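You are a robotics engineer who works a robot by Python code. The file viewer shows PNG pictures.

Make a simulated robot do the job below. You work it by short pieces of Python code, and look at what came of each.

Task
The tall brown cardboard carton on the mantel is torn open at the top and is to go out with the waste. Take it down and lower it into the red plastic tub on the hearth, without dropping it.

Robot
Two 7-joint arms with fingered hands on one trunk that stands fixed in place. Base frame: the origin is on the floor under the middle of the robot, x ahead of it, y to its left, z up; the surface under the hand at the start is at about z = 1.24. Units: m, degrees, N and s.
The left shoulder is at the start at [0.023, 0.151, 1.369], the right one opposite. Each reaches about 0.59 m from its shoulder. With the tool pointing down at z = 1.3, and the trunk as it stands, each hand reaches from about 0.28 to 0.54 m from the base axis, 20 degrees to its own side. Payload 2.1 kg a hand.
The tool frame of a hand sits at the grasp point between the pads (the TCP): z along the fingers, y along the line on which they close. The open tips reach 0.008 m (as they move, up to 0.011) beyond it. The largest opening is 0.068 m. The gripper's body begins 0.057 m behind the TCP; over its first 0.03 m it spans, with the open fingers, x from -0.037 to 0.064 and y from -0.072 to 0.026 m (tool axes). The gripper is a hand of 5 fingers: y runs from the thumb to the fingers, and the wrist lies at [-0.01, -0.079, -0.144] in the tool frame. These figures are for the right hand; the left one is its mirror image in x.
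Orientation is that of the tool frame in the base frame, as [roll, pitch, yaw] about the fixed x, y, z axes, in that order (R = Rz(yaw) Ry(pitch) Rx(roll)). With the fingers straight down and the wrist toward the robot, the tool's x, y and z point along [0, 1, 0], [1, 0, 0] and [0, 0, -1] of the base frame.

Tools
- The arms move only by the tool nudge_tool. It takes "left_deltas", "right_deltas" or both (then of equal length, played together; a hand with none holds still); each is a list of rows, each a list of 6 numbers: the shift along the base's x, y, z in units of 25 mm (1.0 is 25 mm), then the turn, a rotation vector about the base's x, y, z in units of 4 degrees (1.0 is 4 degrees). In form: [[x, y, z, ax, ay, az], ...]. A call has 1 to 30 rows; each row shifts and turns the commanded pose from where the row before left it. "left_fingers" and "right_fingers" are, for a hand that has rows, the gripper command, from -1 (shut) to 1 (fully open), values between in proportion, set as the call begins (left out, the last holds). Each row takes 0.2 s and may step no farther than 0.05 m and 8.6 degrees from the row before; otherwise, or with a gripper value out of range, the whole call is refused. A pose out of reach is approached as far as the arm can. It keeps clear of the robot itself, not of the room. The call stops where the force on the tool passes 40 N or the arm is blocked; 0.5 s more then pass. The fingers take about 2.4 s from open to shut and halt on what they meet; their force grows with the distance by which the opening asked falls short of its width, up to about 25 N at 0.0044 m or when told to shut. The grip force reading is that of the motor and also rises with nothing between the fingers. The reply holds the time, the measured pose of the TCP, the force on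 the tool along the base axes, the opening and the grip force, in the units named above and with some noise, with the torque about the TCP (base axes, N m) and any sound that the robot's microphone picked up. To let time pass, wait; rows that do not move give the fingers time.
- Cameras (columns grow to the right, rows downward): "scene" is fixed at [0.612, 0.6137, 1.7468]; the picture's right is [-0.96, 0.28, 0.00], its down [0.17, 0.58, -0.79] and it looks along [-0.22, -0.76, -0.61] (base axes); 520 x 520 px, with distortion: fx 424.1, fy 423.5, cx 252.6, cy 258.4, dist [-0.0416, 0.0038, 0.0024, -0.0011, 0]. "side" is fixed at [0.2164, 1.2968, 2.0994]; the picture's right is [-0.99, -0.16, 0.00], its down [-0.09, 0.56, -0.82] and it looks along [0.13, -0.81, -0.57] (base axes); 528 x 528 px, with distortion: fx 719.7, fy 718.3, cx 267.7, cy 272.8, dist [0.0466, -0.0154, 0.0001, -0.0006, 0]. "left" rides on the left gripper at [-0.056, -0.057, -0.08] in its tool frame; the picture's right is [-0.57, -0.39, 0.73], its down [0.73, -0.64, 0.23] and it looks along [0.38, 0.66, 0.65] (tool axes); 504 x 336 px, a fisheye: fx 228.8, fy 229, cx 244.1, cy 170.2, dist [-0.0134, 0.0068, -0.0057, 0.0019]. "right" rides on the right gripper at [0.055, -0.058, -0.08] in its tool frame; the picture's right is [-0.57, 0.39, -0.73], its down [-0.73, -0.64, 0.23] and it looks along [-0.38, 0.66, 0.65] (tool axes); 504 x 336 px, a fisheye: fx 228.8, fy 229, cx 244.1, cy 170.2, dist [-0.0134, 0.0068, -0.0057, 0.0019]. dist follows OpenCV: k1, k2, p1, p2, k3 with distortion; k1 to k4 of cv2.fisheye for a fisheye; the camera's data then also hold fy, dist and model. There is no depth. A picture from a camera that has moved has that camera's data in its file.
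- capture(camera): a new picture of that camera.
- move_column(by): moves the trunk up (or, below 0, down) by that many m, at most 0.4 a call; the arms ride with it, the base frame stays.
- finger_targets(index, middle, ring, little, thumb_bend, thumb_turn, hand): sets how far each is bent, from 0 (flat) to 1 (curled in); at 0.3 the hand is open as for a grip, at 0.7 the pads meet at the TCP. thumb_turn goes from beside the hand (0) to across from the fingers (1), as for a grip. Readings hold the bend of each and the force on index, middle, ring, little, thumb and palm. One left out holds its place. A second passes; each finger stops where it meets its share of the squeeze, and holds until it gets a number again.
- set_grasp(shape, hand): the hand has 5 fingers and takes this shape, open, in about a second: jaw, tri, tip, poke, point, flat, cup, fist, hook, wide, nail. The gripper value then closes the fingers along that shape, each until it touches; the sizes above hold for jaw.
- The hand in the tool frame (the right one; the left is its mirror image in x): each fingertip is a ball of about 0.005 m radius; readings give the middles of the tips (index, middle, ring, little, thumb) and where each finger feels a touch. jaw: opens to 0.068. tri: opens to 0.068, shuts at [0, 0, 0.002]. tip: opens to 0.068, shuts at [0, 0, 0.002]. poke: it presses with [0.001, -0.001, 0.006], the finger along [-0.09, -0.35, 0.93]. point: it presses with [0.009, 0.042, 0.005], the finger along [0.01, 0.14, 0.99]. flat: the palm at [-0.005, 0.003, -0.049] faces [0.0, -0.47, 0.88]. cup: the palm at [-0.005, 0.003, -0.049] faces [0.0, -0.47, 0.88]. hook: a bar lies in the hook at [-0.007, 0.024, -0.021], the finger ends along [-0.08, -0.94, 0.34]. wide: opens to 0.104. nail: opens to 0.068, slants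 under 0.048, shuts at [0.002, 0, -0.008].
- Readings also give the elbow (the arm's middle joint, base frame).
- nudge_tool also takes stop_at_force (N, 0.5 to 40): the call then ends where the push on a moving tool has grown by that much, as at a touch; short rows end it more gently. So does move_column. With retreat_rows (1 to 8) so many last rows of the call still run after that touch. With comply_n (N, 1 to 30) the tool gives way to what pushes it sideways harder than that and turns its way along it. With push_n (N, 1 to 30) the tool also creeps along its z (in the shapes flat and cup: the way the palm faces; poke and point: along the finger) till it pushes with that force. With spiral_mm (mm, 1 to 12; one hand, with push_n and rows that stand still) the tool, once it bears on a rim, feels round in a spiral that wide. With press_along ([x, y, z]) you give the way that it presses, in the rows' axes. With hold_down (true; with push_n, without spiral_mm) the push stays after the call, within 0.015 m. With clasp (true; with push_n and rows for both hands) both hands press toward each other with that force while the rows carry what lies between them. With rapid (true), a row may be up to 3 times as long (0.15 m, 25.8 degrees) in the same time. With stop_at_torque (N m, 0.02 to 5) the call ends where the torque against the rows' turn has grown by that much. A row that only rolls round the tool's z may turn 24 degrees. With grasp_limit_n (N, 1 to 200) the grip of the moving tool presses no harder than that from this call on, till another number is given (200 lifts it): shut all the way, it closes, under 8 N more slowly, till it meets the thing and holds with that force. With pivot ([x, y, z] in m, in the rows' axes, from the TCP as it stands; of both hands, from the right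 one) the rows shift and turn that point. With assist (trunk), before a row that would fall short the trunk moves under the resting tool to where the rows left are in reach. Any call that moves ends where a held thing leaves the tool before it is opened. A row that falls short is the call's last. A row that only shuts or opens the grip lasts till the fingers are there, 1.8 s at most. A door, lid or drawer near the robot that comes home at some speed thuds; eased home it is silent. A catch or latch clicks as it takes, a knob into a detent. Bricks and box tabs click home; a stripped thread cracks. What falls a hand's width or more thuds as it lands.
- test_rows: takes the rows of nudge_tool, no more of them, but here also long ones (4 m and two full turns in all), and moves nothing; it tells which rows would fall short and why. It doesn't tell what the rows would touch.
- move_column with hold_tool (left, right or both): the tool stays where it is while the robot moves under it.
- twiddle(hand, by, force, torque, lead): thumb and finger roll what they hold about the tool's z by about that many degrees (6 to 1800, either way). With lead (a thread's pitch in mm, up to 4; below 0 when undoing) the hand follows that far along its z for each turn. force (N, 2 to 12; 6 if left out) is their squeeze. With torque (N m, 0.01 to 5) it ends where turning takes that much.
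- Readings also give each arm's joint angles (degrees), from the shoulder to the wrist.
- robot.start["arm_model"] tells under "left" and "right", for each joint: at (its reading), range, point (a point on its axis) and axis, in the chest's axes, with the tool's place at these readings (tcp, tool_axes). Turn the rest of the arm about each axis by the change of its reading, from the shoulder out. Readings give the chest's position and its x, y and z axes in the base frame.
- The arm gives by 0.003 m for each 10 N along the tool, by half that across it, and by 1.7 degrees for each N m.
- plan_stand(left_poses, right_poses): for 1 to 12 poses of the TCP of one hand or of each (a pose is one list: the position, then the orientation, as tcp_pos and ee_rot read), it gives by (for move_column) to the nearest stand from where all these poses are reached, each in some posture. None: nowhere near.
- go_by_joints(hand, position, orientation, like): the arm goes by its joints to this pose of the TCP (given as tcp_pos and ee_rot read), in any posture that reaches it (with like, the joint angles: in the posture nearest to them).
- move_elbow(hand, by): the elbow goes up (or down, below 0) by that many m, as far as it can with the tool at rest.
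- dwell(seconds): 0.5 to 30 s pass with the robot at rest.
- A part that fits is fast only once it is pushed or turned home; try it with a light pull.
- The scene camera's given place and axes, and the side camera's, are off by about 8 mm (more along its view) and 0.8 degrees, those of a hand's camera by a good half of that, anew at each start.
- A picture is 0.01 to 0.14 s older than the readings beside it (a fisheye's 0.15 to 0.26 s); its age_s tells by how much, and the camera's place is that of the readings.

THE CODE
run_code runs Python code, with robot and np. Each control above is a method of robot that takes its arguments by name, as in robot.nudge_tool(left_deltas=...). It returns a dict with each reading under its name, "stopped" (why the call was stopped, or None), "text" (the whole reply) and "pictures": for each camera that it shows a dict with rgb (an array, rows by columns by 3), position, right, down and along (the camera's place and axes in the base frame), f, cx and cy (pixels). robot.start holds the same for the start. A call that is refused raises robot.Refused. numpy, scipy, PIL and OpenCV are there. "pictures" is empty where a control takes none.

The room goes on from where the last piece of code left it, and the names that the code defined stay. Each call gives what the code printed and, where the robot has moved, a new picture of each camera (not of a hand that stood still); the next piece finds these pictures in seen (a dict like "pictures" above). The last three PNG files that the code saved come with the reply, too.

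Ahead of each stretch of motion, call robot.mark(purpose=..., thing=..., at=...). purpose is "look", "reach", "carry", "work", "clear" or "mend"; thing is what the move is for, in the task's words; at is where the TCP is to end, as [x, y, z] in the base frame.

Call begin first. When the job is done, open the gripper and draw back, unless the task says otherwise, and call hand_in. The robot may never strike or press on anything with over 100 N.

Request:
begin()

```text
The code runs in /workdir/runs/start0.
time_s: 0.0
left_tcp_pos: [0.3915, 0.0986, 1.5197]
left_ee_rot: [-179.9, 0.0, 90.1]
left_force: [-0.4, -0.7, 0.1]
left_torque: [0.0, -0.03, -0.01]
left_width: 0.0677
left_grip_force: 0.0
left_shape: jaw
left_bend: [0.3, 0.3, 0.3, 0.3, 0.3, 0.97]
left_finger forces: [0.0, 0.1, 0.0, 0.0, 0.0, 0.0]
left_fingertips: [[-0.0039, 0.038, 0.0025], [0.0071, 0.039, 0.0022], [0.0185, 0.0386, -0.0003], [0.0272, 0.0365, -0.0125], [-0.0002, -0.039, 0.0008]]
left_joint angles: [125.2, 10.0, -52.7, 40.6, 58.7, -110.8, 23.8]
left_elbow: [0.1947, 0.1706, 1.5066]
right_tcp_pos: [0.3126, -0.2357, 1.4933]
right_ee_rot: [180.0, 0.0, 90.0]
right_force: [0.2, -0.6, -0.1]
right_torque: [0.02, 0.01, 0.03]
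right_width: 0.0675
right_grip_force: 0.1
right_shape: jaw
right_bend: [0.3, 0.3, 0.3, 0.3, 0.3, 0.97]
right_finger forces: [0.0, 0.0, 0.0, 0.0, 0.0, 0.0]
right_fingertips: [[0.0045, 0.0382, 0.0017], [-0.0066, 0.0398, 0.0034], [-0.0182, 0.0396, 0.0004], [-0.0283, 0.0371, -0.0124], [-0.0006, -0.0393, 0.0022]]
right_joint angles: [-4.8, 136.3, 36.3, 81.4, 124.8, -80.5, 19.0]
right_elbow: [0.0616, -0.2924, 1.5328]
trunk travel left (down, up): [-0.607, 0.296]
chest position: [0.0071, -0.0005, 1.3688]
chest axes: [[0.9999, 0.0, -0.0164], [0.0, 1.0, 0.001], [0.0164, -0.001, 0.9999]]
at 0 s; pictures: scene, right, left, side
```

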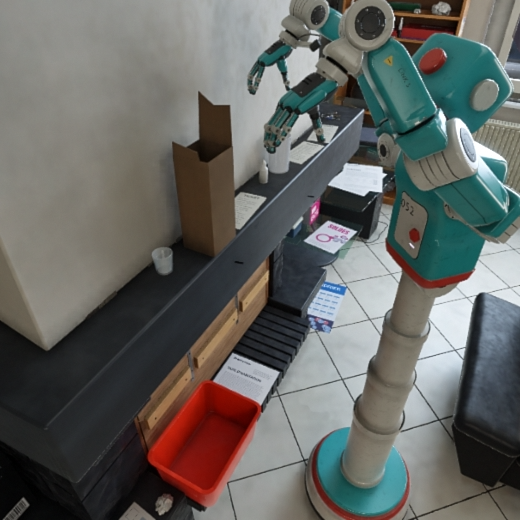

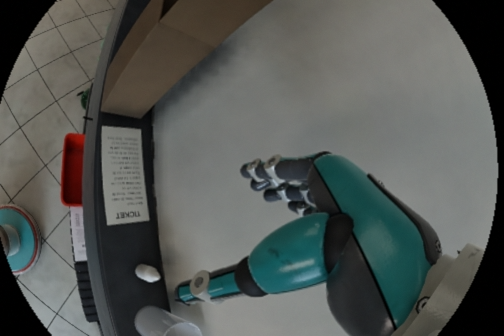

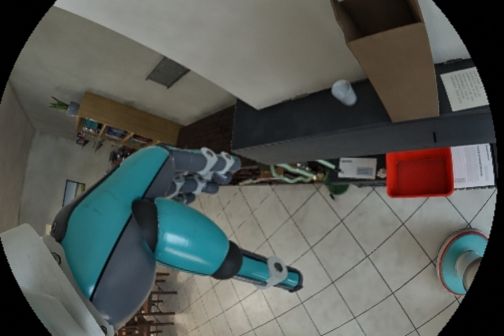

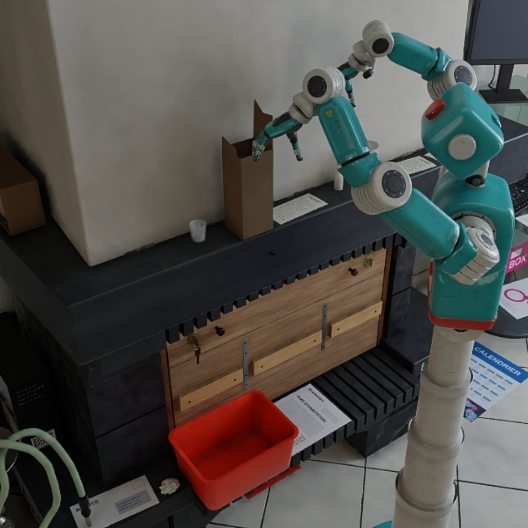

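```python
from PIL import Image
import cv2, json
S=robot.start
print(S.keys())
print(S['arm_model'])
P=S['pictures']
for k,p in P.items():
    print(k,{a:b for a,b in p.items() if a!='rgb'})
def crop(p,box,sc,name):
    im=Image.fromarray(p['rgb']).crop(box)
    im=im.resize((int(im.width*sc),int(im.height*sc)),Image.BICUBIC); im.save(name)
crop(P['scene'],(140,70,320,290),5,'a.png')
crop(P['side'],(180,80,360,260),6,'b.png')
crop(P['left'],(300,0,504,220),5,'c.png')
```

```text
dict_keys(['stopped', 'text', 'time_s', 'left_tcp_pos', 'left_ee_rot', 'left_force', 'left_torque', 'left_width', 'left_grip_force', 'left_shape', 'left_bend', 'left_finger forces', 'left_fingertips', 'left_joint angles', 'left_elbow', 'right_tcp_pos', 'right_ee_rot', 'right_force', 'right_torque', 'right_width', 'right_grip_force', 'right_shape', 'right_bend', 'right_finger forces', 'right_fingertips', 'right_joint angles', 'right_elbow', 'trunk travel left (down, up)', 'chest position', 'chest axes', 'pictures', 'arm_model'])
{'left': {'at': [125.15, 10.04, -52.66, 40.56, 58.69, -110.8, 23.84], 'range': [[-66.0, 170.0], [-23.0, 147.0], [-147.0, 147.0], [2.0, 144.0], [-164.0, 164.0], [-115.0, 115.0], [-172.0, 172.0]], 'point': [[0.0153, 0.093, 0.0001], [0.0153, 0.1522, 0.0001], [0.0679, 0.1636, 0.0374], [0.1847, 0.1705, 0.139], [0.2319, 0.1642, 0.1894], [0.2943, 0.1127, 0.3], [0.3282, 0.1127, 0.2567]], 'axis': [[0.0, -1.0, 0.001], [-0.5786, 0.0008, 0.8156], [-0.8032, -0.1748, -0.5695], [0.5462, -0.5978, -0.5868], [-0.4555, 0.376, -0.807], [-0.3168, -0.9156, -0.2477], [-0.616, 0.0, 0.7877]], 'slides': [False, False, False, False, False, False, False], 'tcp': [0.3761, 0.1027, 0.1577], 'tool_axes': [[-0.0018, 1.0, -0.0014], [0.9998, 0.0018, 0.0179], [0.0179, -0.0014, -0.9998]]}, 'right': {'at': [-4.85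, 136.35, 36.29, 81.42, 124.76, -80.51, 18.95], 'range': [[-66.0, 170.0], [-23.0, 147.0], [-147.0, 147.0], [2.0, 144.0], [-164.0, 164.0], [-115.0, 115.0], [-172.0, 172.0]], 'point': [[0.0153, -0.0903, 0.0003], [0.0153, -0.1495, 0.0004], [0.0191, -0.1947, 0.0477], [0.0493, -0.2892, 0.1667], [0.1015, -0.2875, 0.2122], [0.2161, -0.2435, 0.2733], [0.25, -0.2435, 0.23]], 'axis': [[0.0, -1.0, 0.001], [-0.9967, 0.0001, 0.081], [0.0586, -0.6896, 0.7219], [-0.5448, 0.5838, 0.6019], [0.8359, 0.3208, 0.4454], [0.2557, -0.9456, 0.2014], [0.6169, -0.0008, -0.7871]], 'slides': [False, False, False, False, False, False, False], 'tcp': [0.298, -0.2337, 0.1309], 'tool_axes': [[-0.0001, 1.0, -0.0011], [0.9998, 0.0001, 0.019], [0.019, -0.0011, -0.9998]]}}
scene {'position': array([0.612 , 0.6137, 1.7468]), 'right': array([-0.9608,  0.2774,  0.    ]), 'down': array([ 0.1687,  0.5842, -0.7939]), 'along': array([-0.2202, -0.7627, -0.6081]), 'f': 424.1, 'cx': 252.6, 'cy': 258.4, 'fy': 423.5, 'dist': array([-0.0416,  0.0038,  0.0024, -0.0011,  0.    ]), 'model': 'radial', 'age_s': 0.032}
right {'position': array([ 0.2554, -0.1814,  1.572 ]), 'right': array([ 0.3887, -0.5673,  0.7261]), 'down': array([-0.6412, -0.7324, -0.229 ]), 'along': array([ 0.6616, -0.3765, -0.6485]), 'f': 228.8, 'cx': 244.1, 'cy': 170.2, 'fy': 229.0, 'dist': array([-0.0134,  0.0068, -0.0057,  0.0019]), 'model': 'fisheye', 'age_s': 0.19}
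left {'position': array([0.333 , 0.0454, 1.599 ]), 'right': array([-0.3882, -0.5673, -0.7263]), 'down': array([-0.6423,  0.7317, -0.2283]), 'along': array([ 0.661 ,  0.3777, -0.6484]), 'f': 228.8, 'cx': 244.1, 'cy': 170.2, 'fy': 229.0, 'dist': array([-0.0134,  0.0068, -0.0057,  0.0019]), 'model': 'fisheye', 'age_s': 0.225}
side {'position': array([0.2164, 1.2968, 2.0994]), 'right': array([-0.9866, -0.1629,  0.    ]), 'down': array([-0.0932,  0.5648, -0.82  ]), 'along': array([ 0.1335, -0.809 , -0.5724]), 'f': 719.7, 'cx': 267.7, 'cy': 272.8, 'fy': 718.3, 'dist': array([ 0.0466, -0.0154,  0.0001, -0.0006,  0.    ]), 'model': 'radial', 'age_s': 0.03}
at 0 s; pictures: a.png, b.png, c.png
```

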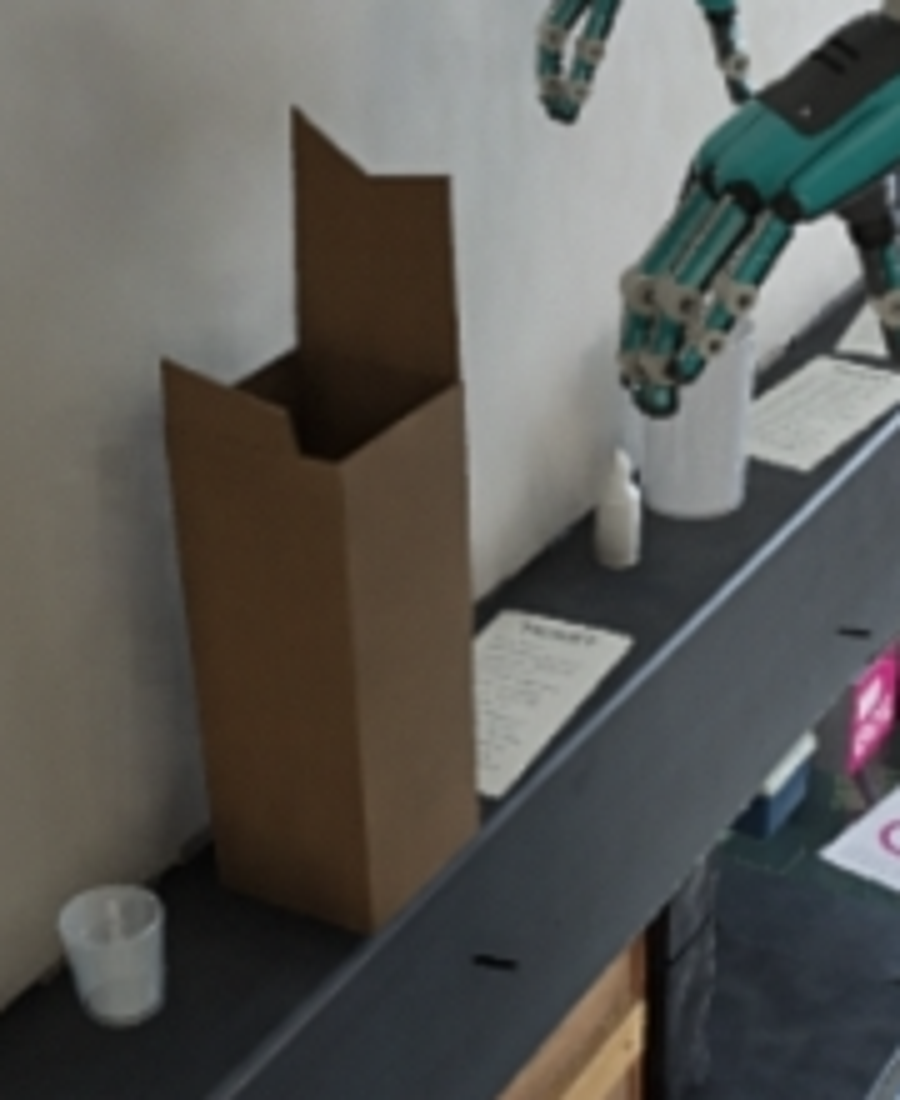

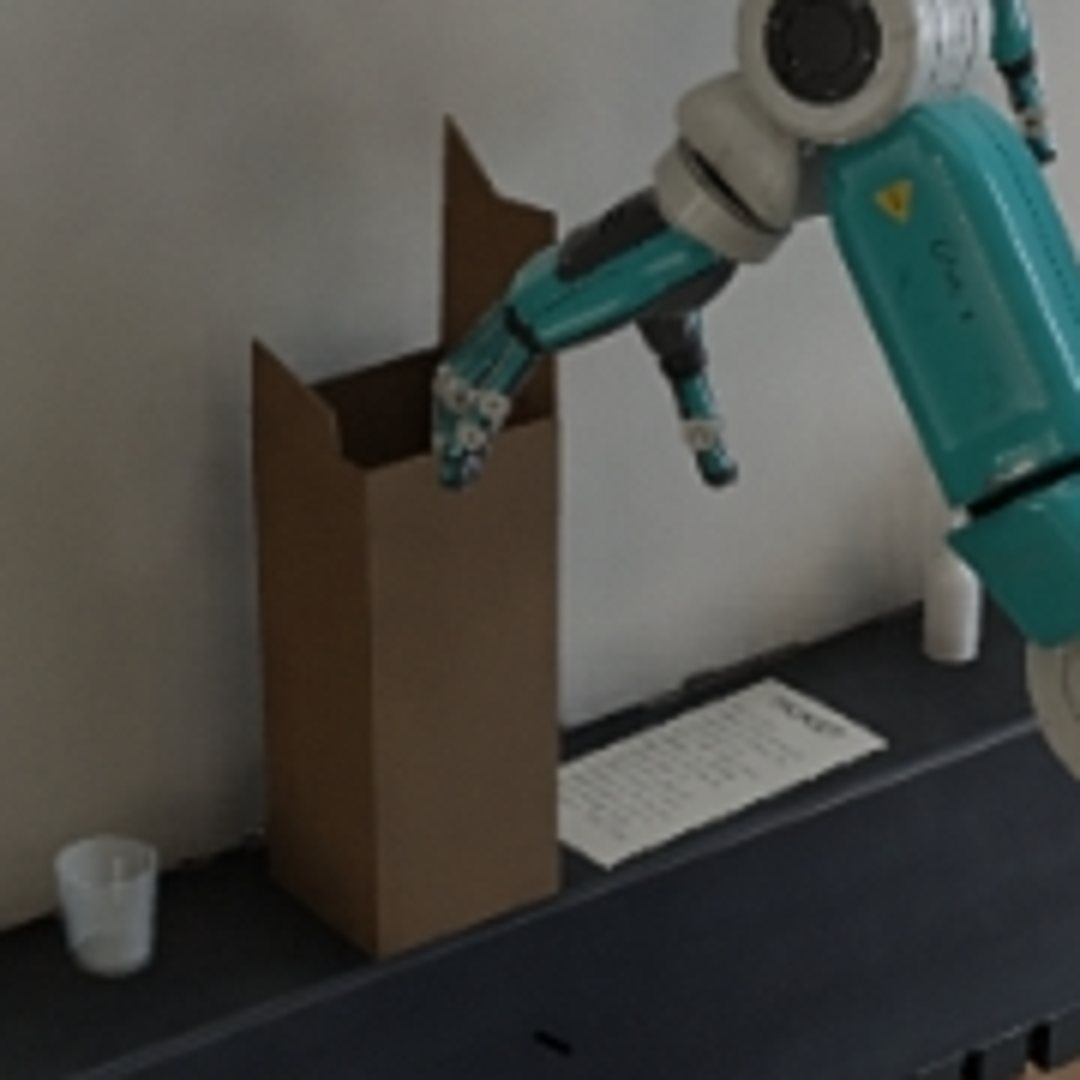

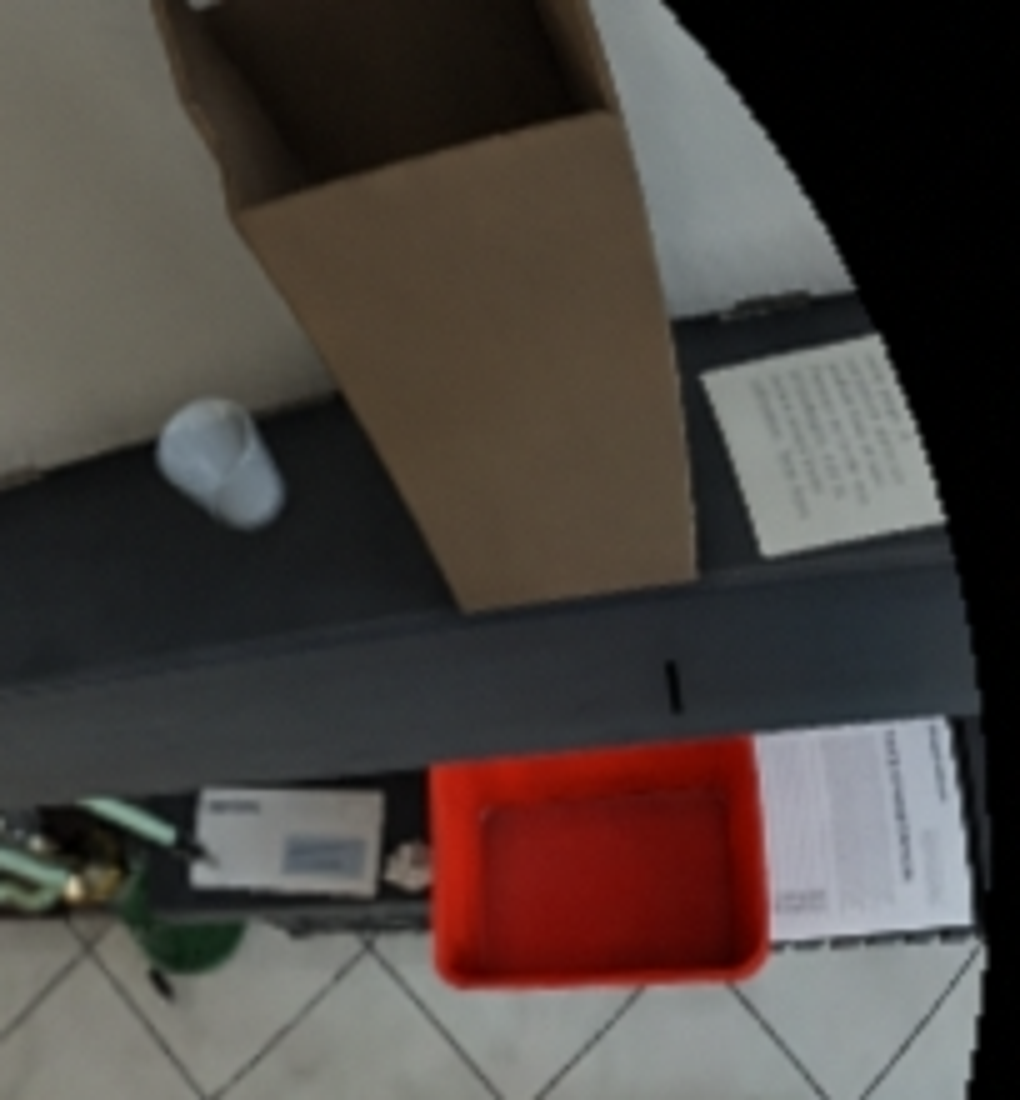

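```python
from scipy.spatial.transform import Rotation as Rot
from scipy.optimize import least_squares
np.set_printoptions(precision=4,suppress=True,linewidth=150)
def Kof(p): return np.array([[p['f'],0,p['cx']],[0,p['fy'],p['cy']],[0,0,1.]])
def Rof(p): return np.array([p['right'],p['down'],p['along']])
def ray(p,uv):
    a=np.array(uv,float).reshape(1,1,2)
    if p['model']=='fisheye':
        x=(uv[0]-p['cx'])/p['f']; y=(uv[1]-p['cy'])/p['fy']; td=np.hypot(x,y); t=td; k=p['dist']
        for i in range(30): t=td/(1+k[0]*t**2+k[1]*t**4+k[2]*t**6+k[3]*t**8)
        d=np.array([x/td*np.sin(t),y/td*np.sin(t),np.cos(t)])
    else:
        n=cv2.undistortPoints(a,Kof(p),np.array(p['dist'])).ravel(); d=np.array([n[0],n[1],1])
    d=Rof(p).T@d
    return np.array(p['position']),d/np.linalg.norm(d)
def proj(p,X):
    X=np.atleast_2d(X); c=(X-p['position'])@Rof(p).T
    if p['model']=='fisheye':
        r=np.hypot(c[:,0],c[:,1]); t=np.arctan2(r,c[:,2]); k=p['dist']
        td=t*(1+k[0]*t**2+k[1]*t**4+k[2]*t**6+k[3]*t**8)
        return np.c_[p['f']*td*c[:,0]/r+p['cx'],p['fy']*td*c[:,1]/r+p['cy']]
    return cv2.projectPoints(c.astype(float),np.zeros(3),np.zeros(3),Kof(p),np.array(p['dist']))[0].reshape(-1,2)
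def tri(obs):
    A=np.zeros((3,3));b=np.zeros(3)
    for p,uv in obs:
        o,d=ray(p,uv); M=np.eye(3)-np.outer(d,d); A+=M;b+=M@o
    X=np.linalg.solve(A,b)
    return X,[np.round(proj(p,X)[0]-uv,1) for p,uv in obs]
def onz(p,uv,z):
    o,d=ray(p,uv); return o+d*(z-o[2])/d[2]
def avg(cam,n=6):
    ps=[robot.capture(camera=cam)['pictures'][cam] for i in range(n)]
    q=dict(ps[-1]); q['rgb']=np.mean([p['rgb'].astype(float) for p in ps],0).round().astype(np.uint8)
    for k in ['position','right','down','along']: q[k]=np.mean([p[k] for p in ps],0)
    return q
P0={c:avg(c) for c in ['scene','side','left','right']}
def crop(p,box,sc,name,g=1.0):
    a=(255*(p['rgb']/255.)**g).astype(np.uint8)
    im=Image.fromarray(a).crop(box)
    im=im.resize((int(im.width*sc),int(im.height*sc)),Image.BICUBIC); im.save(name)
crop(P0['scene'],(120,340,300,520),6,'a.png',.7)
crop(P0['side'],(150,360,330,528),6,'b.png',.7)
crop(P0['right'],(40,0,290,240),4.5,'c.png',.7)
A=lambda x,y:(P0['scene'],np.array([140+x/5-.5,70+y/5-.5]))
B=lambda x,y:(P0['side'],np.array([180+x/6-.5,80+y/6-.5]))
C=lambda x,y:(P0['left'],np.array([300+x/5-.5,y/5-.5]))
obs={'FLb':[A(372,937),B(380,960),C(466,613)],'FRb':[A(480,828),B(559,891),C(696,578)],'BLb':[A(220,884),B(272,884)],
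'FLt':[A(341,463),B(368,471),C(238,212)],'FRt':[A(460,380),B(556,416),C(615,110)],'BRt':[A(298,348),B(441,347)],
'flapB':[A(293,104),B(446,113)],'flapF':[A(450,177),B(556,214)],'flapM':[A(368,176),B(495,193)],'LflapB':[A(162,358),B(253,337)],'LflapM':[A(288,409),B(334,410)],'LflapF':[A(301,455),B(343,457)],
'tick':[A(494,798),B(610,868),C(763,558)],'tick2':[A(633,638),B(887,745)],'tick3':[A(503,611),B(771,678)],'slot':[A(495,963),B(553,1043),C(674,687)]}
for k,o in obs.items(): print(k,*tri(o))
```

```text
FLb [ 0.496  -0.0348  1.2436] [array([3.6, 2.1]), array([-1.6, -0.9]), array([-0.1, -2.8])]
FRb [ 0.4379 -0.0931  1.2449] [array([3.3, 2.3]), array([-1.5, -1.1]), array([ 0.1, -2.9])]
BLb [ 0.5517 -0.1216  1.2207] [array([-0.1,  1.7]), array([ 0.5, -1.4])]
FLt [ 0.4961 -0.0373  1.4407] [array([3.5, 2.9]), array([-1.4, -0.5]), array([-1.4, -5. ])]
FRt [ 0.4401 -0.0963  1.4388] [array([3.6, 3.4]), array([-1.5, -0.7]), array([-1.4, -6.4])]
BRt [ 0.4921 -0.1705  1.4309] [array([0.6, 1.9]), array([-0.1, -1.7])]
flapB [ 0.488  -0.161   1.5255] [array([0.9, 2.2]), array([-0.4, -1.9])]
flapF [ 0.4412 -0.1194  1.5077] [array([0.7, 2.2]), array([-0.3, -1.9])]
flapM [ 0.4665 -0.1407  1.5045] [array([0.7, 1.8]), array([-0.2, -1.6])]
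LflapB [ 0.5494 -0.1107  1.4568] [array([0.6, 2. ]), array([-0.1, -1.7])]
LflapM [ 0.5122 -0.073   1.4486] [array([0.5, 2. ]), array([-0. , -1.7])]
LflapF [ 0.5091 -0.0723  1.4313] [array([0.5, 2.1]), array([ 0. , -1.7])]
tick [ 0.4238 -0.1158  1.2426] [array([4.2, 2.3]), array([-2.4, -0.9]), array([ 0.3, -3.7])]
tick2 [ 0.324 -0.262  1.227] [array([0.1, 1.8]), array([ 0.3, -1.8])]
tick3 [ 0.3779 -0.3101  1.2264] [array([0.1, 1.3]), array([ 0.2, -1.3])]
slot [ 0.4373 -0.0754  1.1871] [array([3.2, 2. ]), array([-1.5, -1.1]), array([ 0.2, -2.4])]
at 0 s; pictures: a.png, b.png, c.png
```

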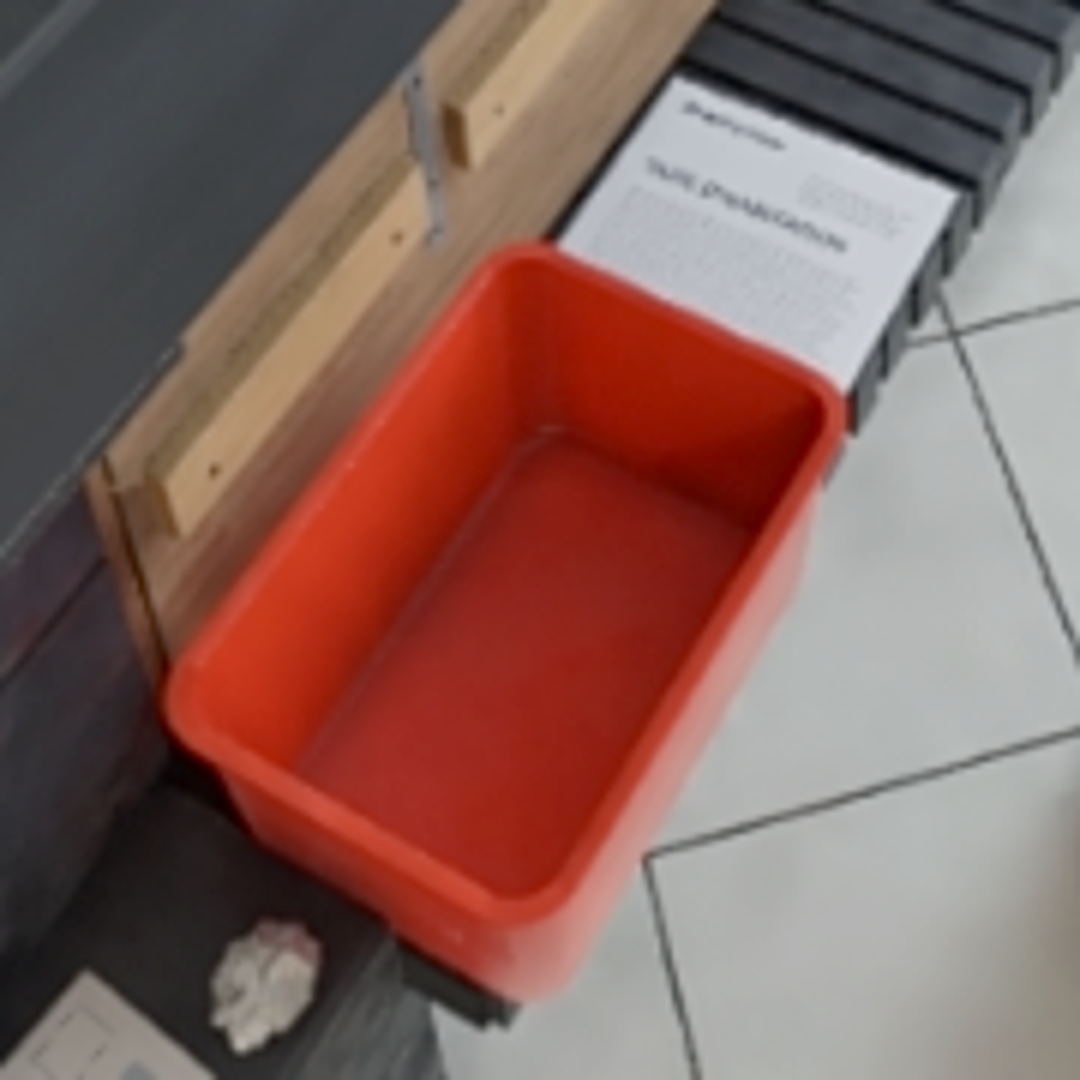

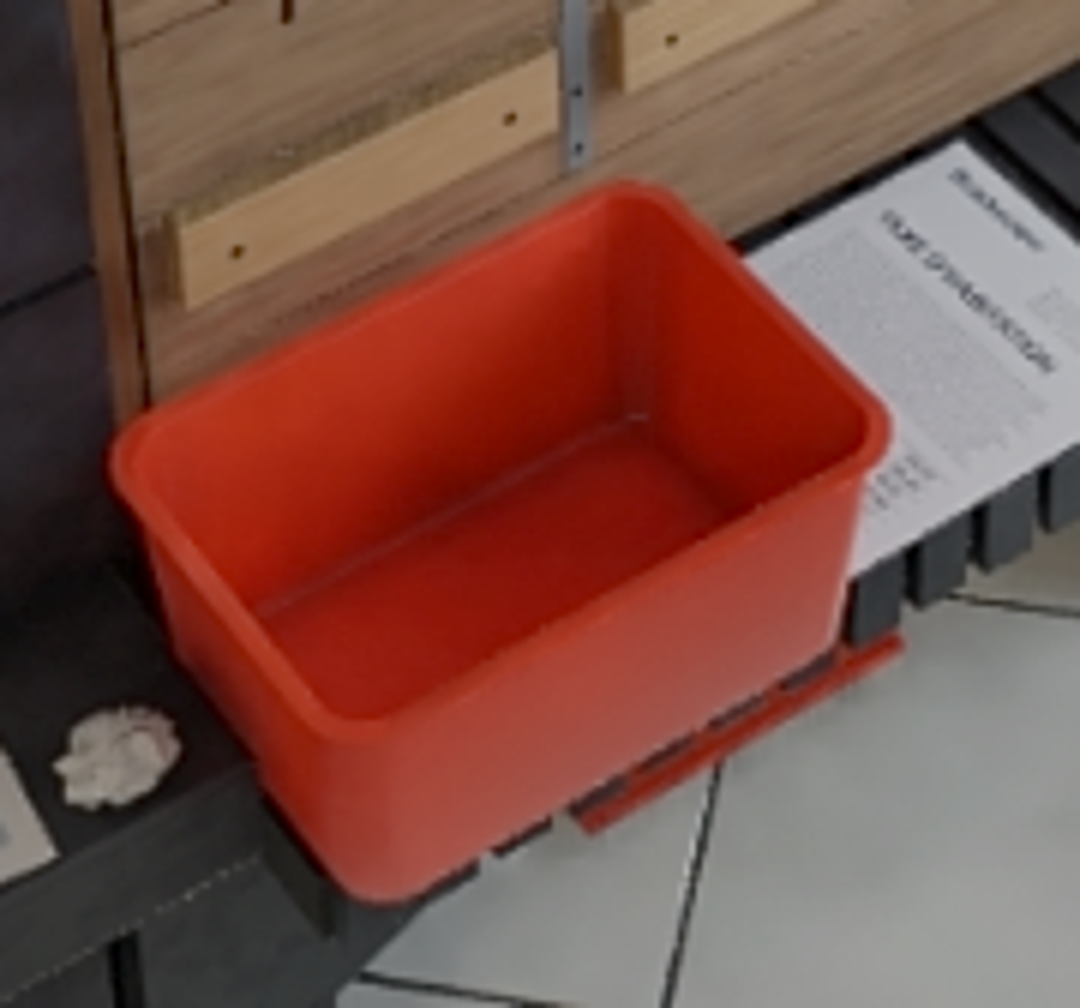

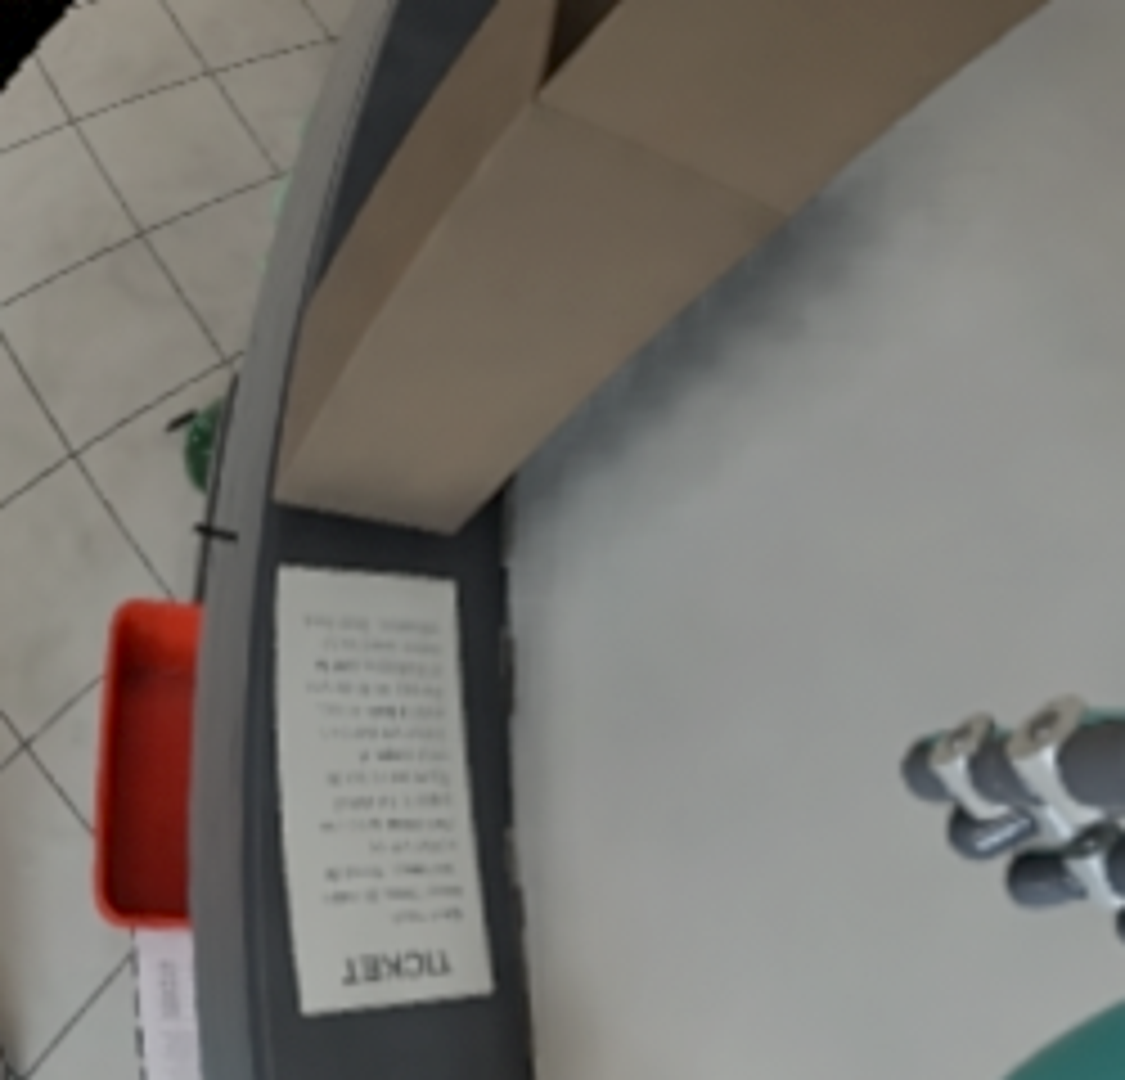

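```python
def mk(c,x0,y0,s): return lambda x,y:(c,np.array([x0+x/s-.5,y0+y/s-.5]))
A=mk('scene',140,70,5);B=mk('side',180,80,6);C=mk('left',300,0,5)
A2=mk('scene',120,340,6);B2=mk('side',150,360,6);D=mk('right',40,0,4.5)
obs={'FLb':[A(372,937),B(380,960),C(466,613)],'FRb':[A(480,828),B(559,891),C(696,578),D(274,499)],'BLb':[A(220,884),B(272,884)],
'FLt':[A(341,463),B(368,471),C(238,212)],'FRt':[A(460,380),B(556,416),C(615,110),D(536,98)],'BRt':[A(298,348),B(441,347),D(790,218)],
'flapB':[A(293,104),B(446,113)],'flapF':[A(450,177),B(556,214)],'flapM':[A(368,176),B(495,193)],'LflapB':[A(162,358),B(253,337)],'LflapM':[A(288,409),B(334,410)],'LflapF':[A(301,455),B(343,457)],
'tick':[A(494,798),B(610,868),C(763,558),D(278,565)],'tick2':[A(633,638),B(887,745),D(303,1015)],'tick3':[A(503,611),B(771,678),D(495,992)],'tick4':[C(699,375),D(456,580)],'slot':[A(495,963),B(553,1043),C(674,687),D(215,533)],
'ball':[A2(266,985),B2(118,757),C(410,866)],'env':[A2(88,969),C(384,790)],'pap':[A2(679,74),B2(960,140)],'pap2':[A2(962,188),C(973,923)],'scr1':[A2(213,470),B2(237,251)],'scr2':[A2(397,237),B2(510,119)],'scr3':[A2(499,109),B2(671,39)],
'tubBR':[A2(512,248),B2(627,181)],'tubFR':[A2(842,398),B2(889,440),C(759,973),D(107,918)],'tubFL':[A2(530,922),B2(345,741),C(445,979),D(121,606)],'tubBL':[A2(166,710),B2(113,450)],'tubBRb':[A2(543,428),B2(640,415),C(722,792)],
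'tile1':[A2(646,859),B2(360,975)],'green':[C(161,985),D(182,423)],
}
for k,o in obs.items(): print(k,*tri([(P0[c],uv) for c,uv in o]))
for c in ['scene','side']: crop(P0[c],(0,0,528,528),2.2,c+'.png',.7)
crop(P0['left'],(140,100,504,336),3.5,'c.png',.8)
```

```text
FLb [ 0.496  -0.0348  1.2436] [array([3.6, 2.1]), array([-1.6, -0.9]), array([-0.1, -2.8])]
FRb [ 0.4353 -0.0975  1.2391] [array([4. , 3.2]), array([-0.1,  0.2]), array([ 2.8, -2.4]), array([ 4.7, -4. ])]
BLb [ 0.5517 -0.1216  1.2207] [array([-0.1,  1.7]), array([ 0.5, -1.4])]
FLt [ 0.4961 -0.0373  1.4407] [array([3.5, 2.9]), array([-1.4, -0.5]), array([-1.4, -5. ])]
FRt [ 0.4384 -0.0972  1.4359] [array([4.4, 4.6]), array([-0.7,  0.5]), array([ 1.2, -4.2]), array([ 7.8, -3.4])]
BRt [ 0.4897 -0.152   1.4351] [array([3.4, 3.3]), array([-0.6,  0.1]), array([ 7. , -1.3])]
flapB [ 0.488  -0.161   1.5255] [array([0.9, 2.2]), array([-0.4, -1.9])]
flapF [ 0.4412 -0.1194  1.5077] [array([0.7, 2.2]), array([-0.3, -1.9])]
flapM [ 0.4665 -0.1407  1.5045] [array([0.7, 1.8]), array([-0.2, -1.6])]
LflapB [ 0.5494 -0.1107  1.4568] [array([0.6, 2. ]), array([-0.1, -1.7])]
LflapM [ 0.5122 -0.073   1.4486] [array([0.5, 2. ]), array([-0. , -1.7])]
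LflapF [ 0.5091 -0.0723  1.4313] [array([0.5, 2.1]), array([ 0. , -1.7])]
tick [ 0.421  -0.1189  1.238 ] [array([5.1, 3.1]), array([-1. ,  0.2]), array([ 2.5, -2.8]), array([ 4.9, -3.6])]
tick2 [ 0.3219 -0.2358  1.2396] [array([4.4, 2.2]), array([ 0.4, -1. ]), array([ 6.6, -3. ])]
tick3 [ 0.3751 -0.283   1.238 ] [array([3.9, 2.1]), array([ 0.2, -0.2]), array([ 6.2, -2.4])]
tick4 [ 0.478  -0.1647  1.2216] [array([1.2, 1.9]), array([ 2. , -0.9])]
slot [ 0.4344 -0.0797  1.1812] [array([4. , 2.8]), array([-0. ,  0.2]), array([ 2.8, -2. ]), array([ 4.1, -3.8])]
ball [0.7093 0.0404 0.4559] [array([0.5, 1.2]), array([-2.2, -1.6]), array([1. , 0.6])]
env [0.7935 0.004  0.4521] [array([-0.3, -0.1]), array([0.1, 0.2])]
pap [ 0.3698 -0.5266  0.3634] [array([-0.2,  0.5]), array([ 0.4, -0.4])]
pap2 [ 0.233  -0.3227  0.4443] [array([0.5, 0.1]), array([-0.1, -0.4])]
scr1 [ 0.6966 -0.1762  0.5644] [array([ 0.3, -0.4]), array([-0.3,  0.3])]
scr2 [ 0.5833 -0.2979  0.5579] [array([-0.,  0.]), array([0., 0.])]
scr3 [ 0.5115 -0.37    0.5593] [array([-0.1,  0.1]), array([ 0.1, -0.1])]
tubBR [ 0.521  -0.2934  0.5291] [array([-0.1,  0.3]), array([ 0.2, -0.2])]
tubFR [ 0.3652 -0.1282  0.5443] [array([2.5, 2.5]), array([-0.1, -0.7]), array([ 2.3, -1. ]), array([ 1.1, -2.4])]
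tubFL [0.5796 0.0856 0.5412] [array([2.3, 1.4]), array([0.1, 0.1]), array([1.8, 0.3]), array([ 1.9, -2. ])]
tubBL [ 0.7356 -0.0781  0.5218] [array([ 0.4, -0.5]), array([-0.5,  0.4])]
tubBRb [ 0.5151 -0.2437  0.4144] [array([1.4, 1.2]), array([-2.5, -1.1]), array([1. , 0.1])]
tile1 [0.5502 0.041  0.3836] [array([-7.4, 17.5]), array([ 14. , -13.6])]
green [ 1.0808  0.4716 -0.1411] [array([0.9, 1.4]), array([ 1.5, -0.8])]
at 0 s; pictures: scene.png, side.png, c.png
```

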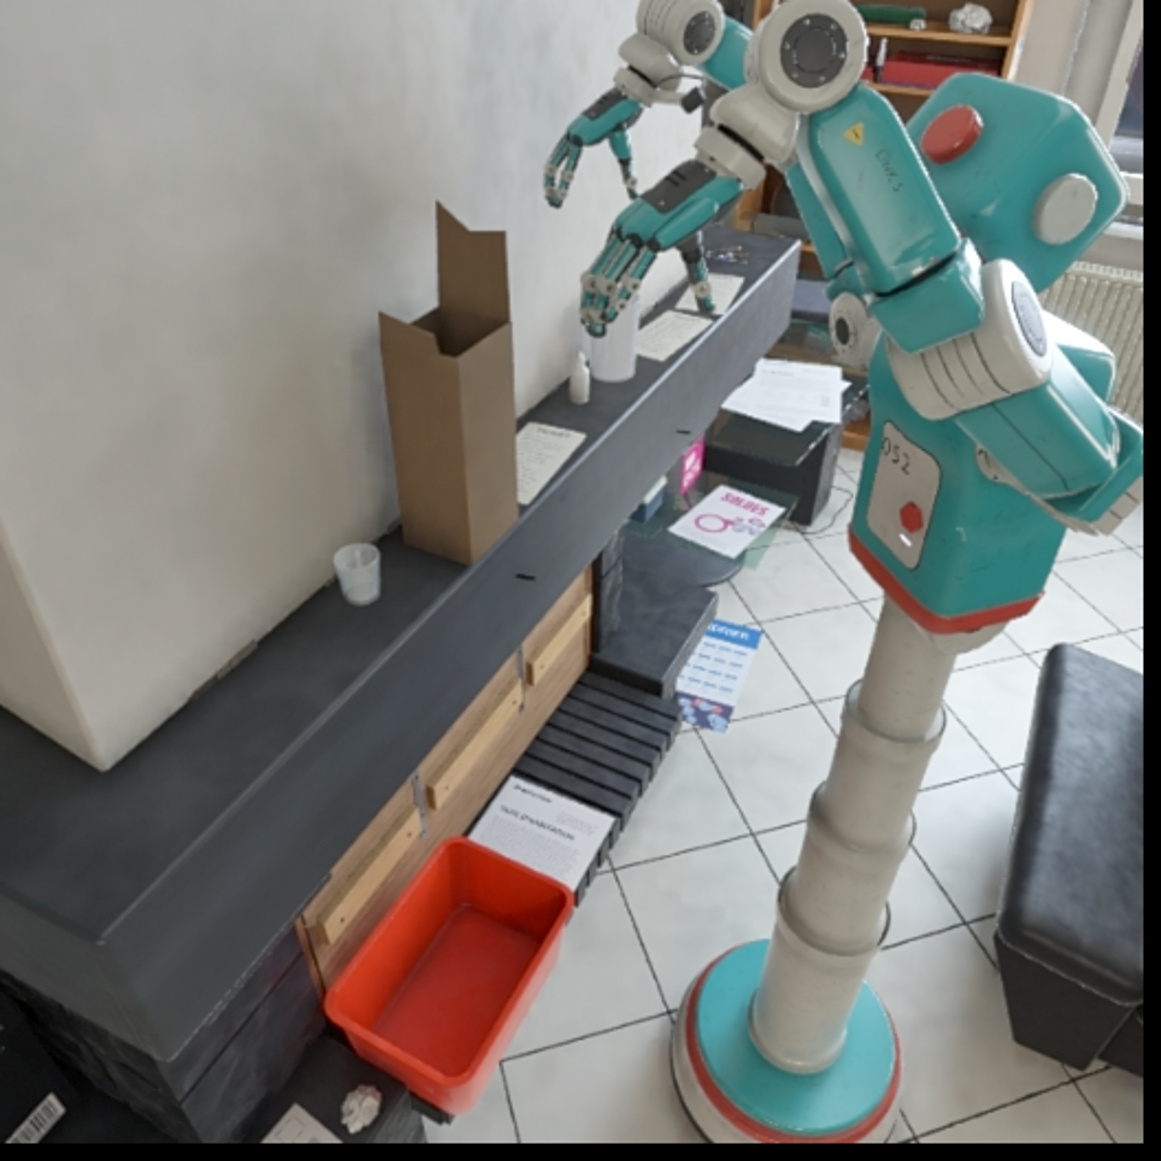

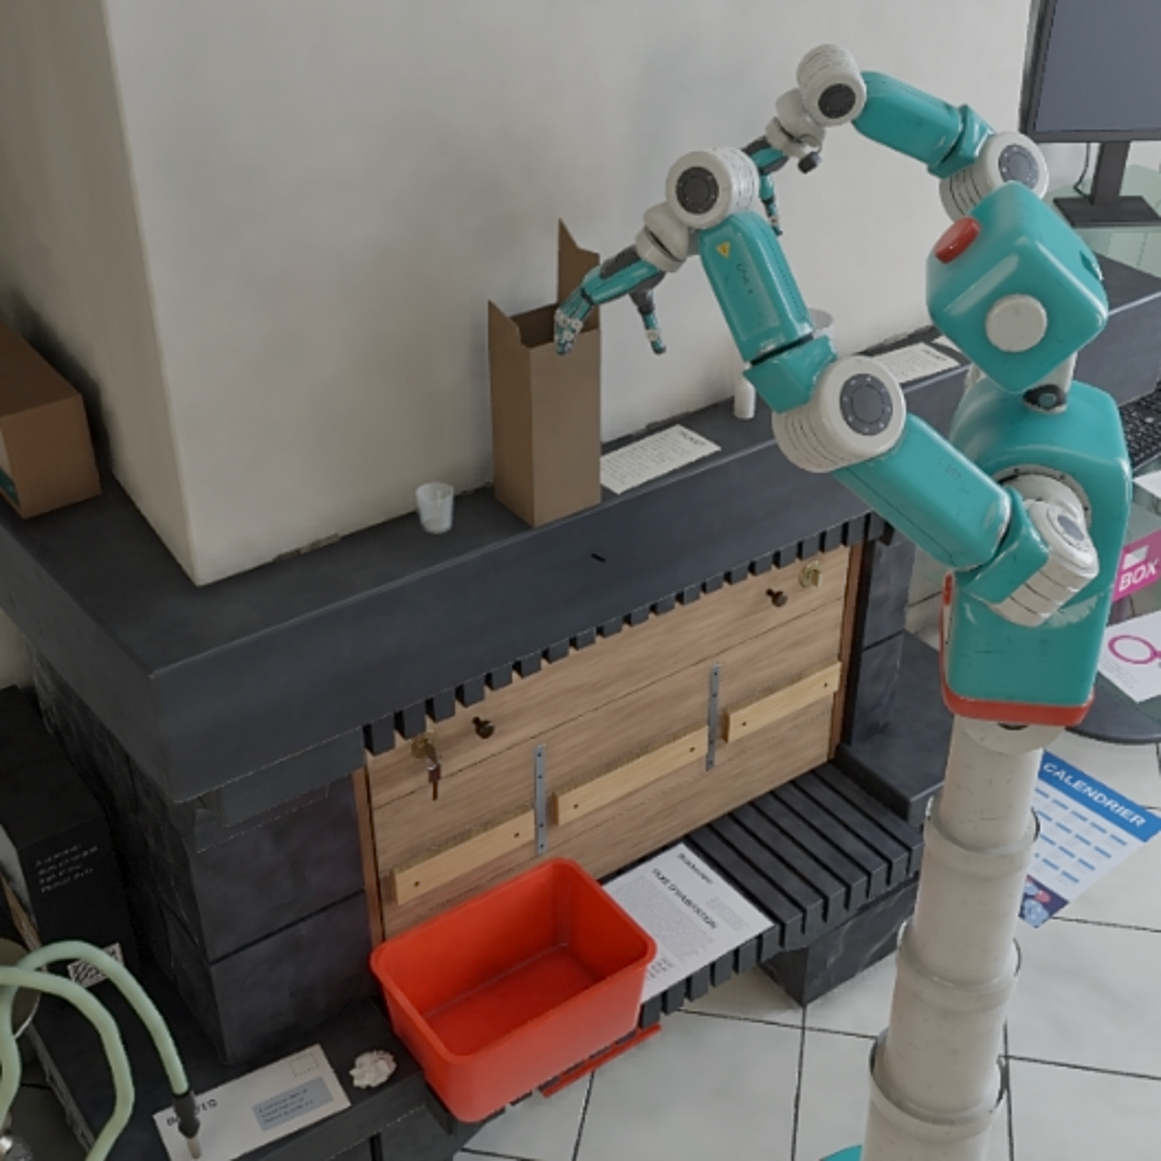

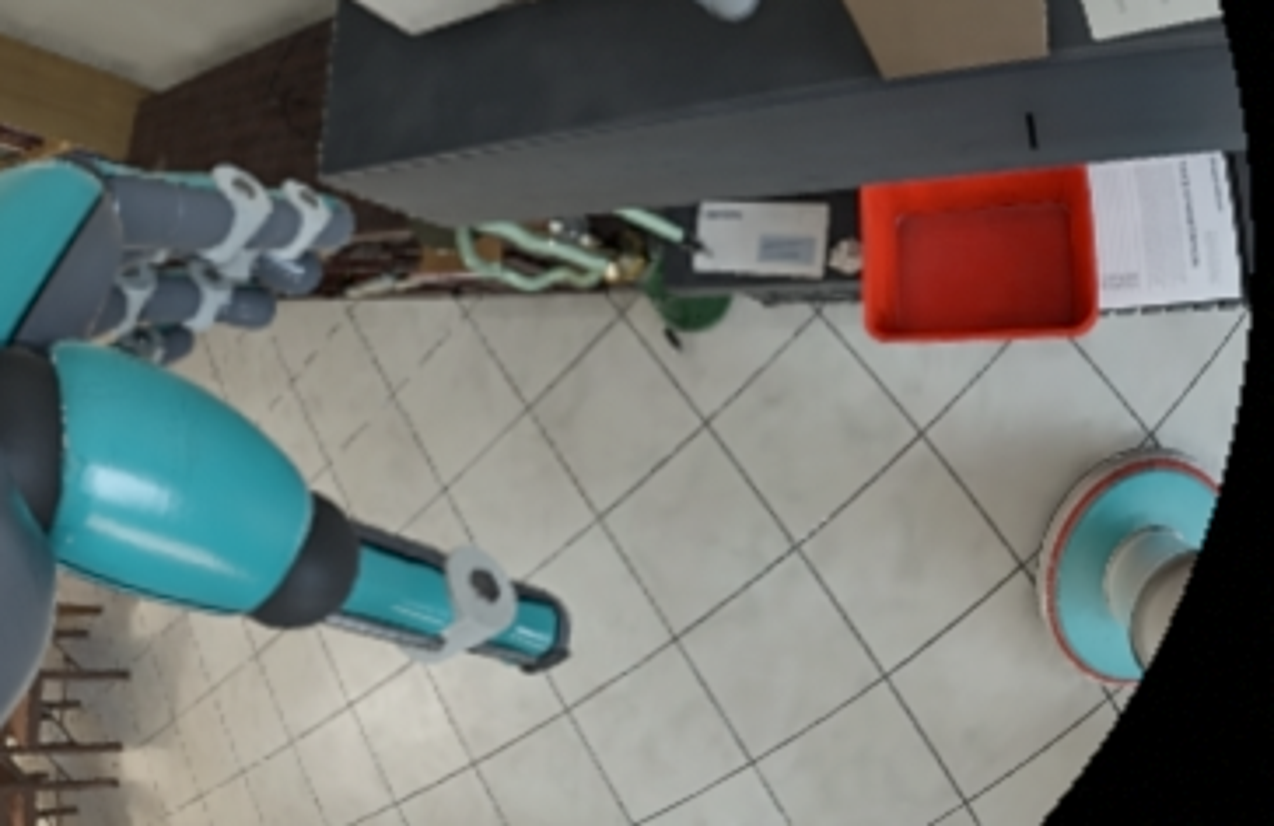

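```python
def Rtool(r,h): return Rot.from_euler('xyz',r[h+'_ee_rot'],degrees=True).as_matrix()
def tips(r,h): return np.array(r[h+'_tcp_pos'])+np.array(r[h+'_fingertips'])@Rtool(r,h).T
def over(p,box,sc,name,pts=(),lines=(),g=.7):
    a=(255*(p['rgb']/255.)**g).astype(np.uint8)
    im=Image.fromarray(a).crop(box); im=np.array(im.resize((int(im.width*sc),int(im.height*sc)),Image.BICUBIC))
    f=lambda X:((proj(p,X)+.5-np.array(box[:2]))*sc)
    for X in pts:
        u=f(np.array(X,float))[0]; cv2.circle(im,(int(round(u[0])),int(round(u[1]))),3,(255,255,0),-1)
    for a,b in lines:
        u=f(np.linspace(a,b,20)); cv2.polylines(im,[u.round().astype(np.int32)],False,(0,255,0),1)
    if name: Image.fromarray(im).save(name)
    return im
T=np.r_[tips(S,'left'),tips(S,'right')]
over(P0['scene'],(235,55,335,165),10,'a.png',T)
over(P0['side'],(240,70,370,170),9,'b.png',T)
i1=over(P0['left'],(170,130,330,310),4,None,T[:5]); i2=over(P0['right'],(160,140,320,320),4,None,T[5:])
Image.fromarray(np.hstack([i1,i2])).save('c.png')
```

```text
at 0 s; pictures: a.png, b.png, c.png
```

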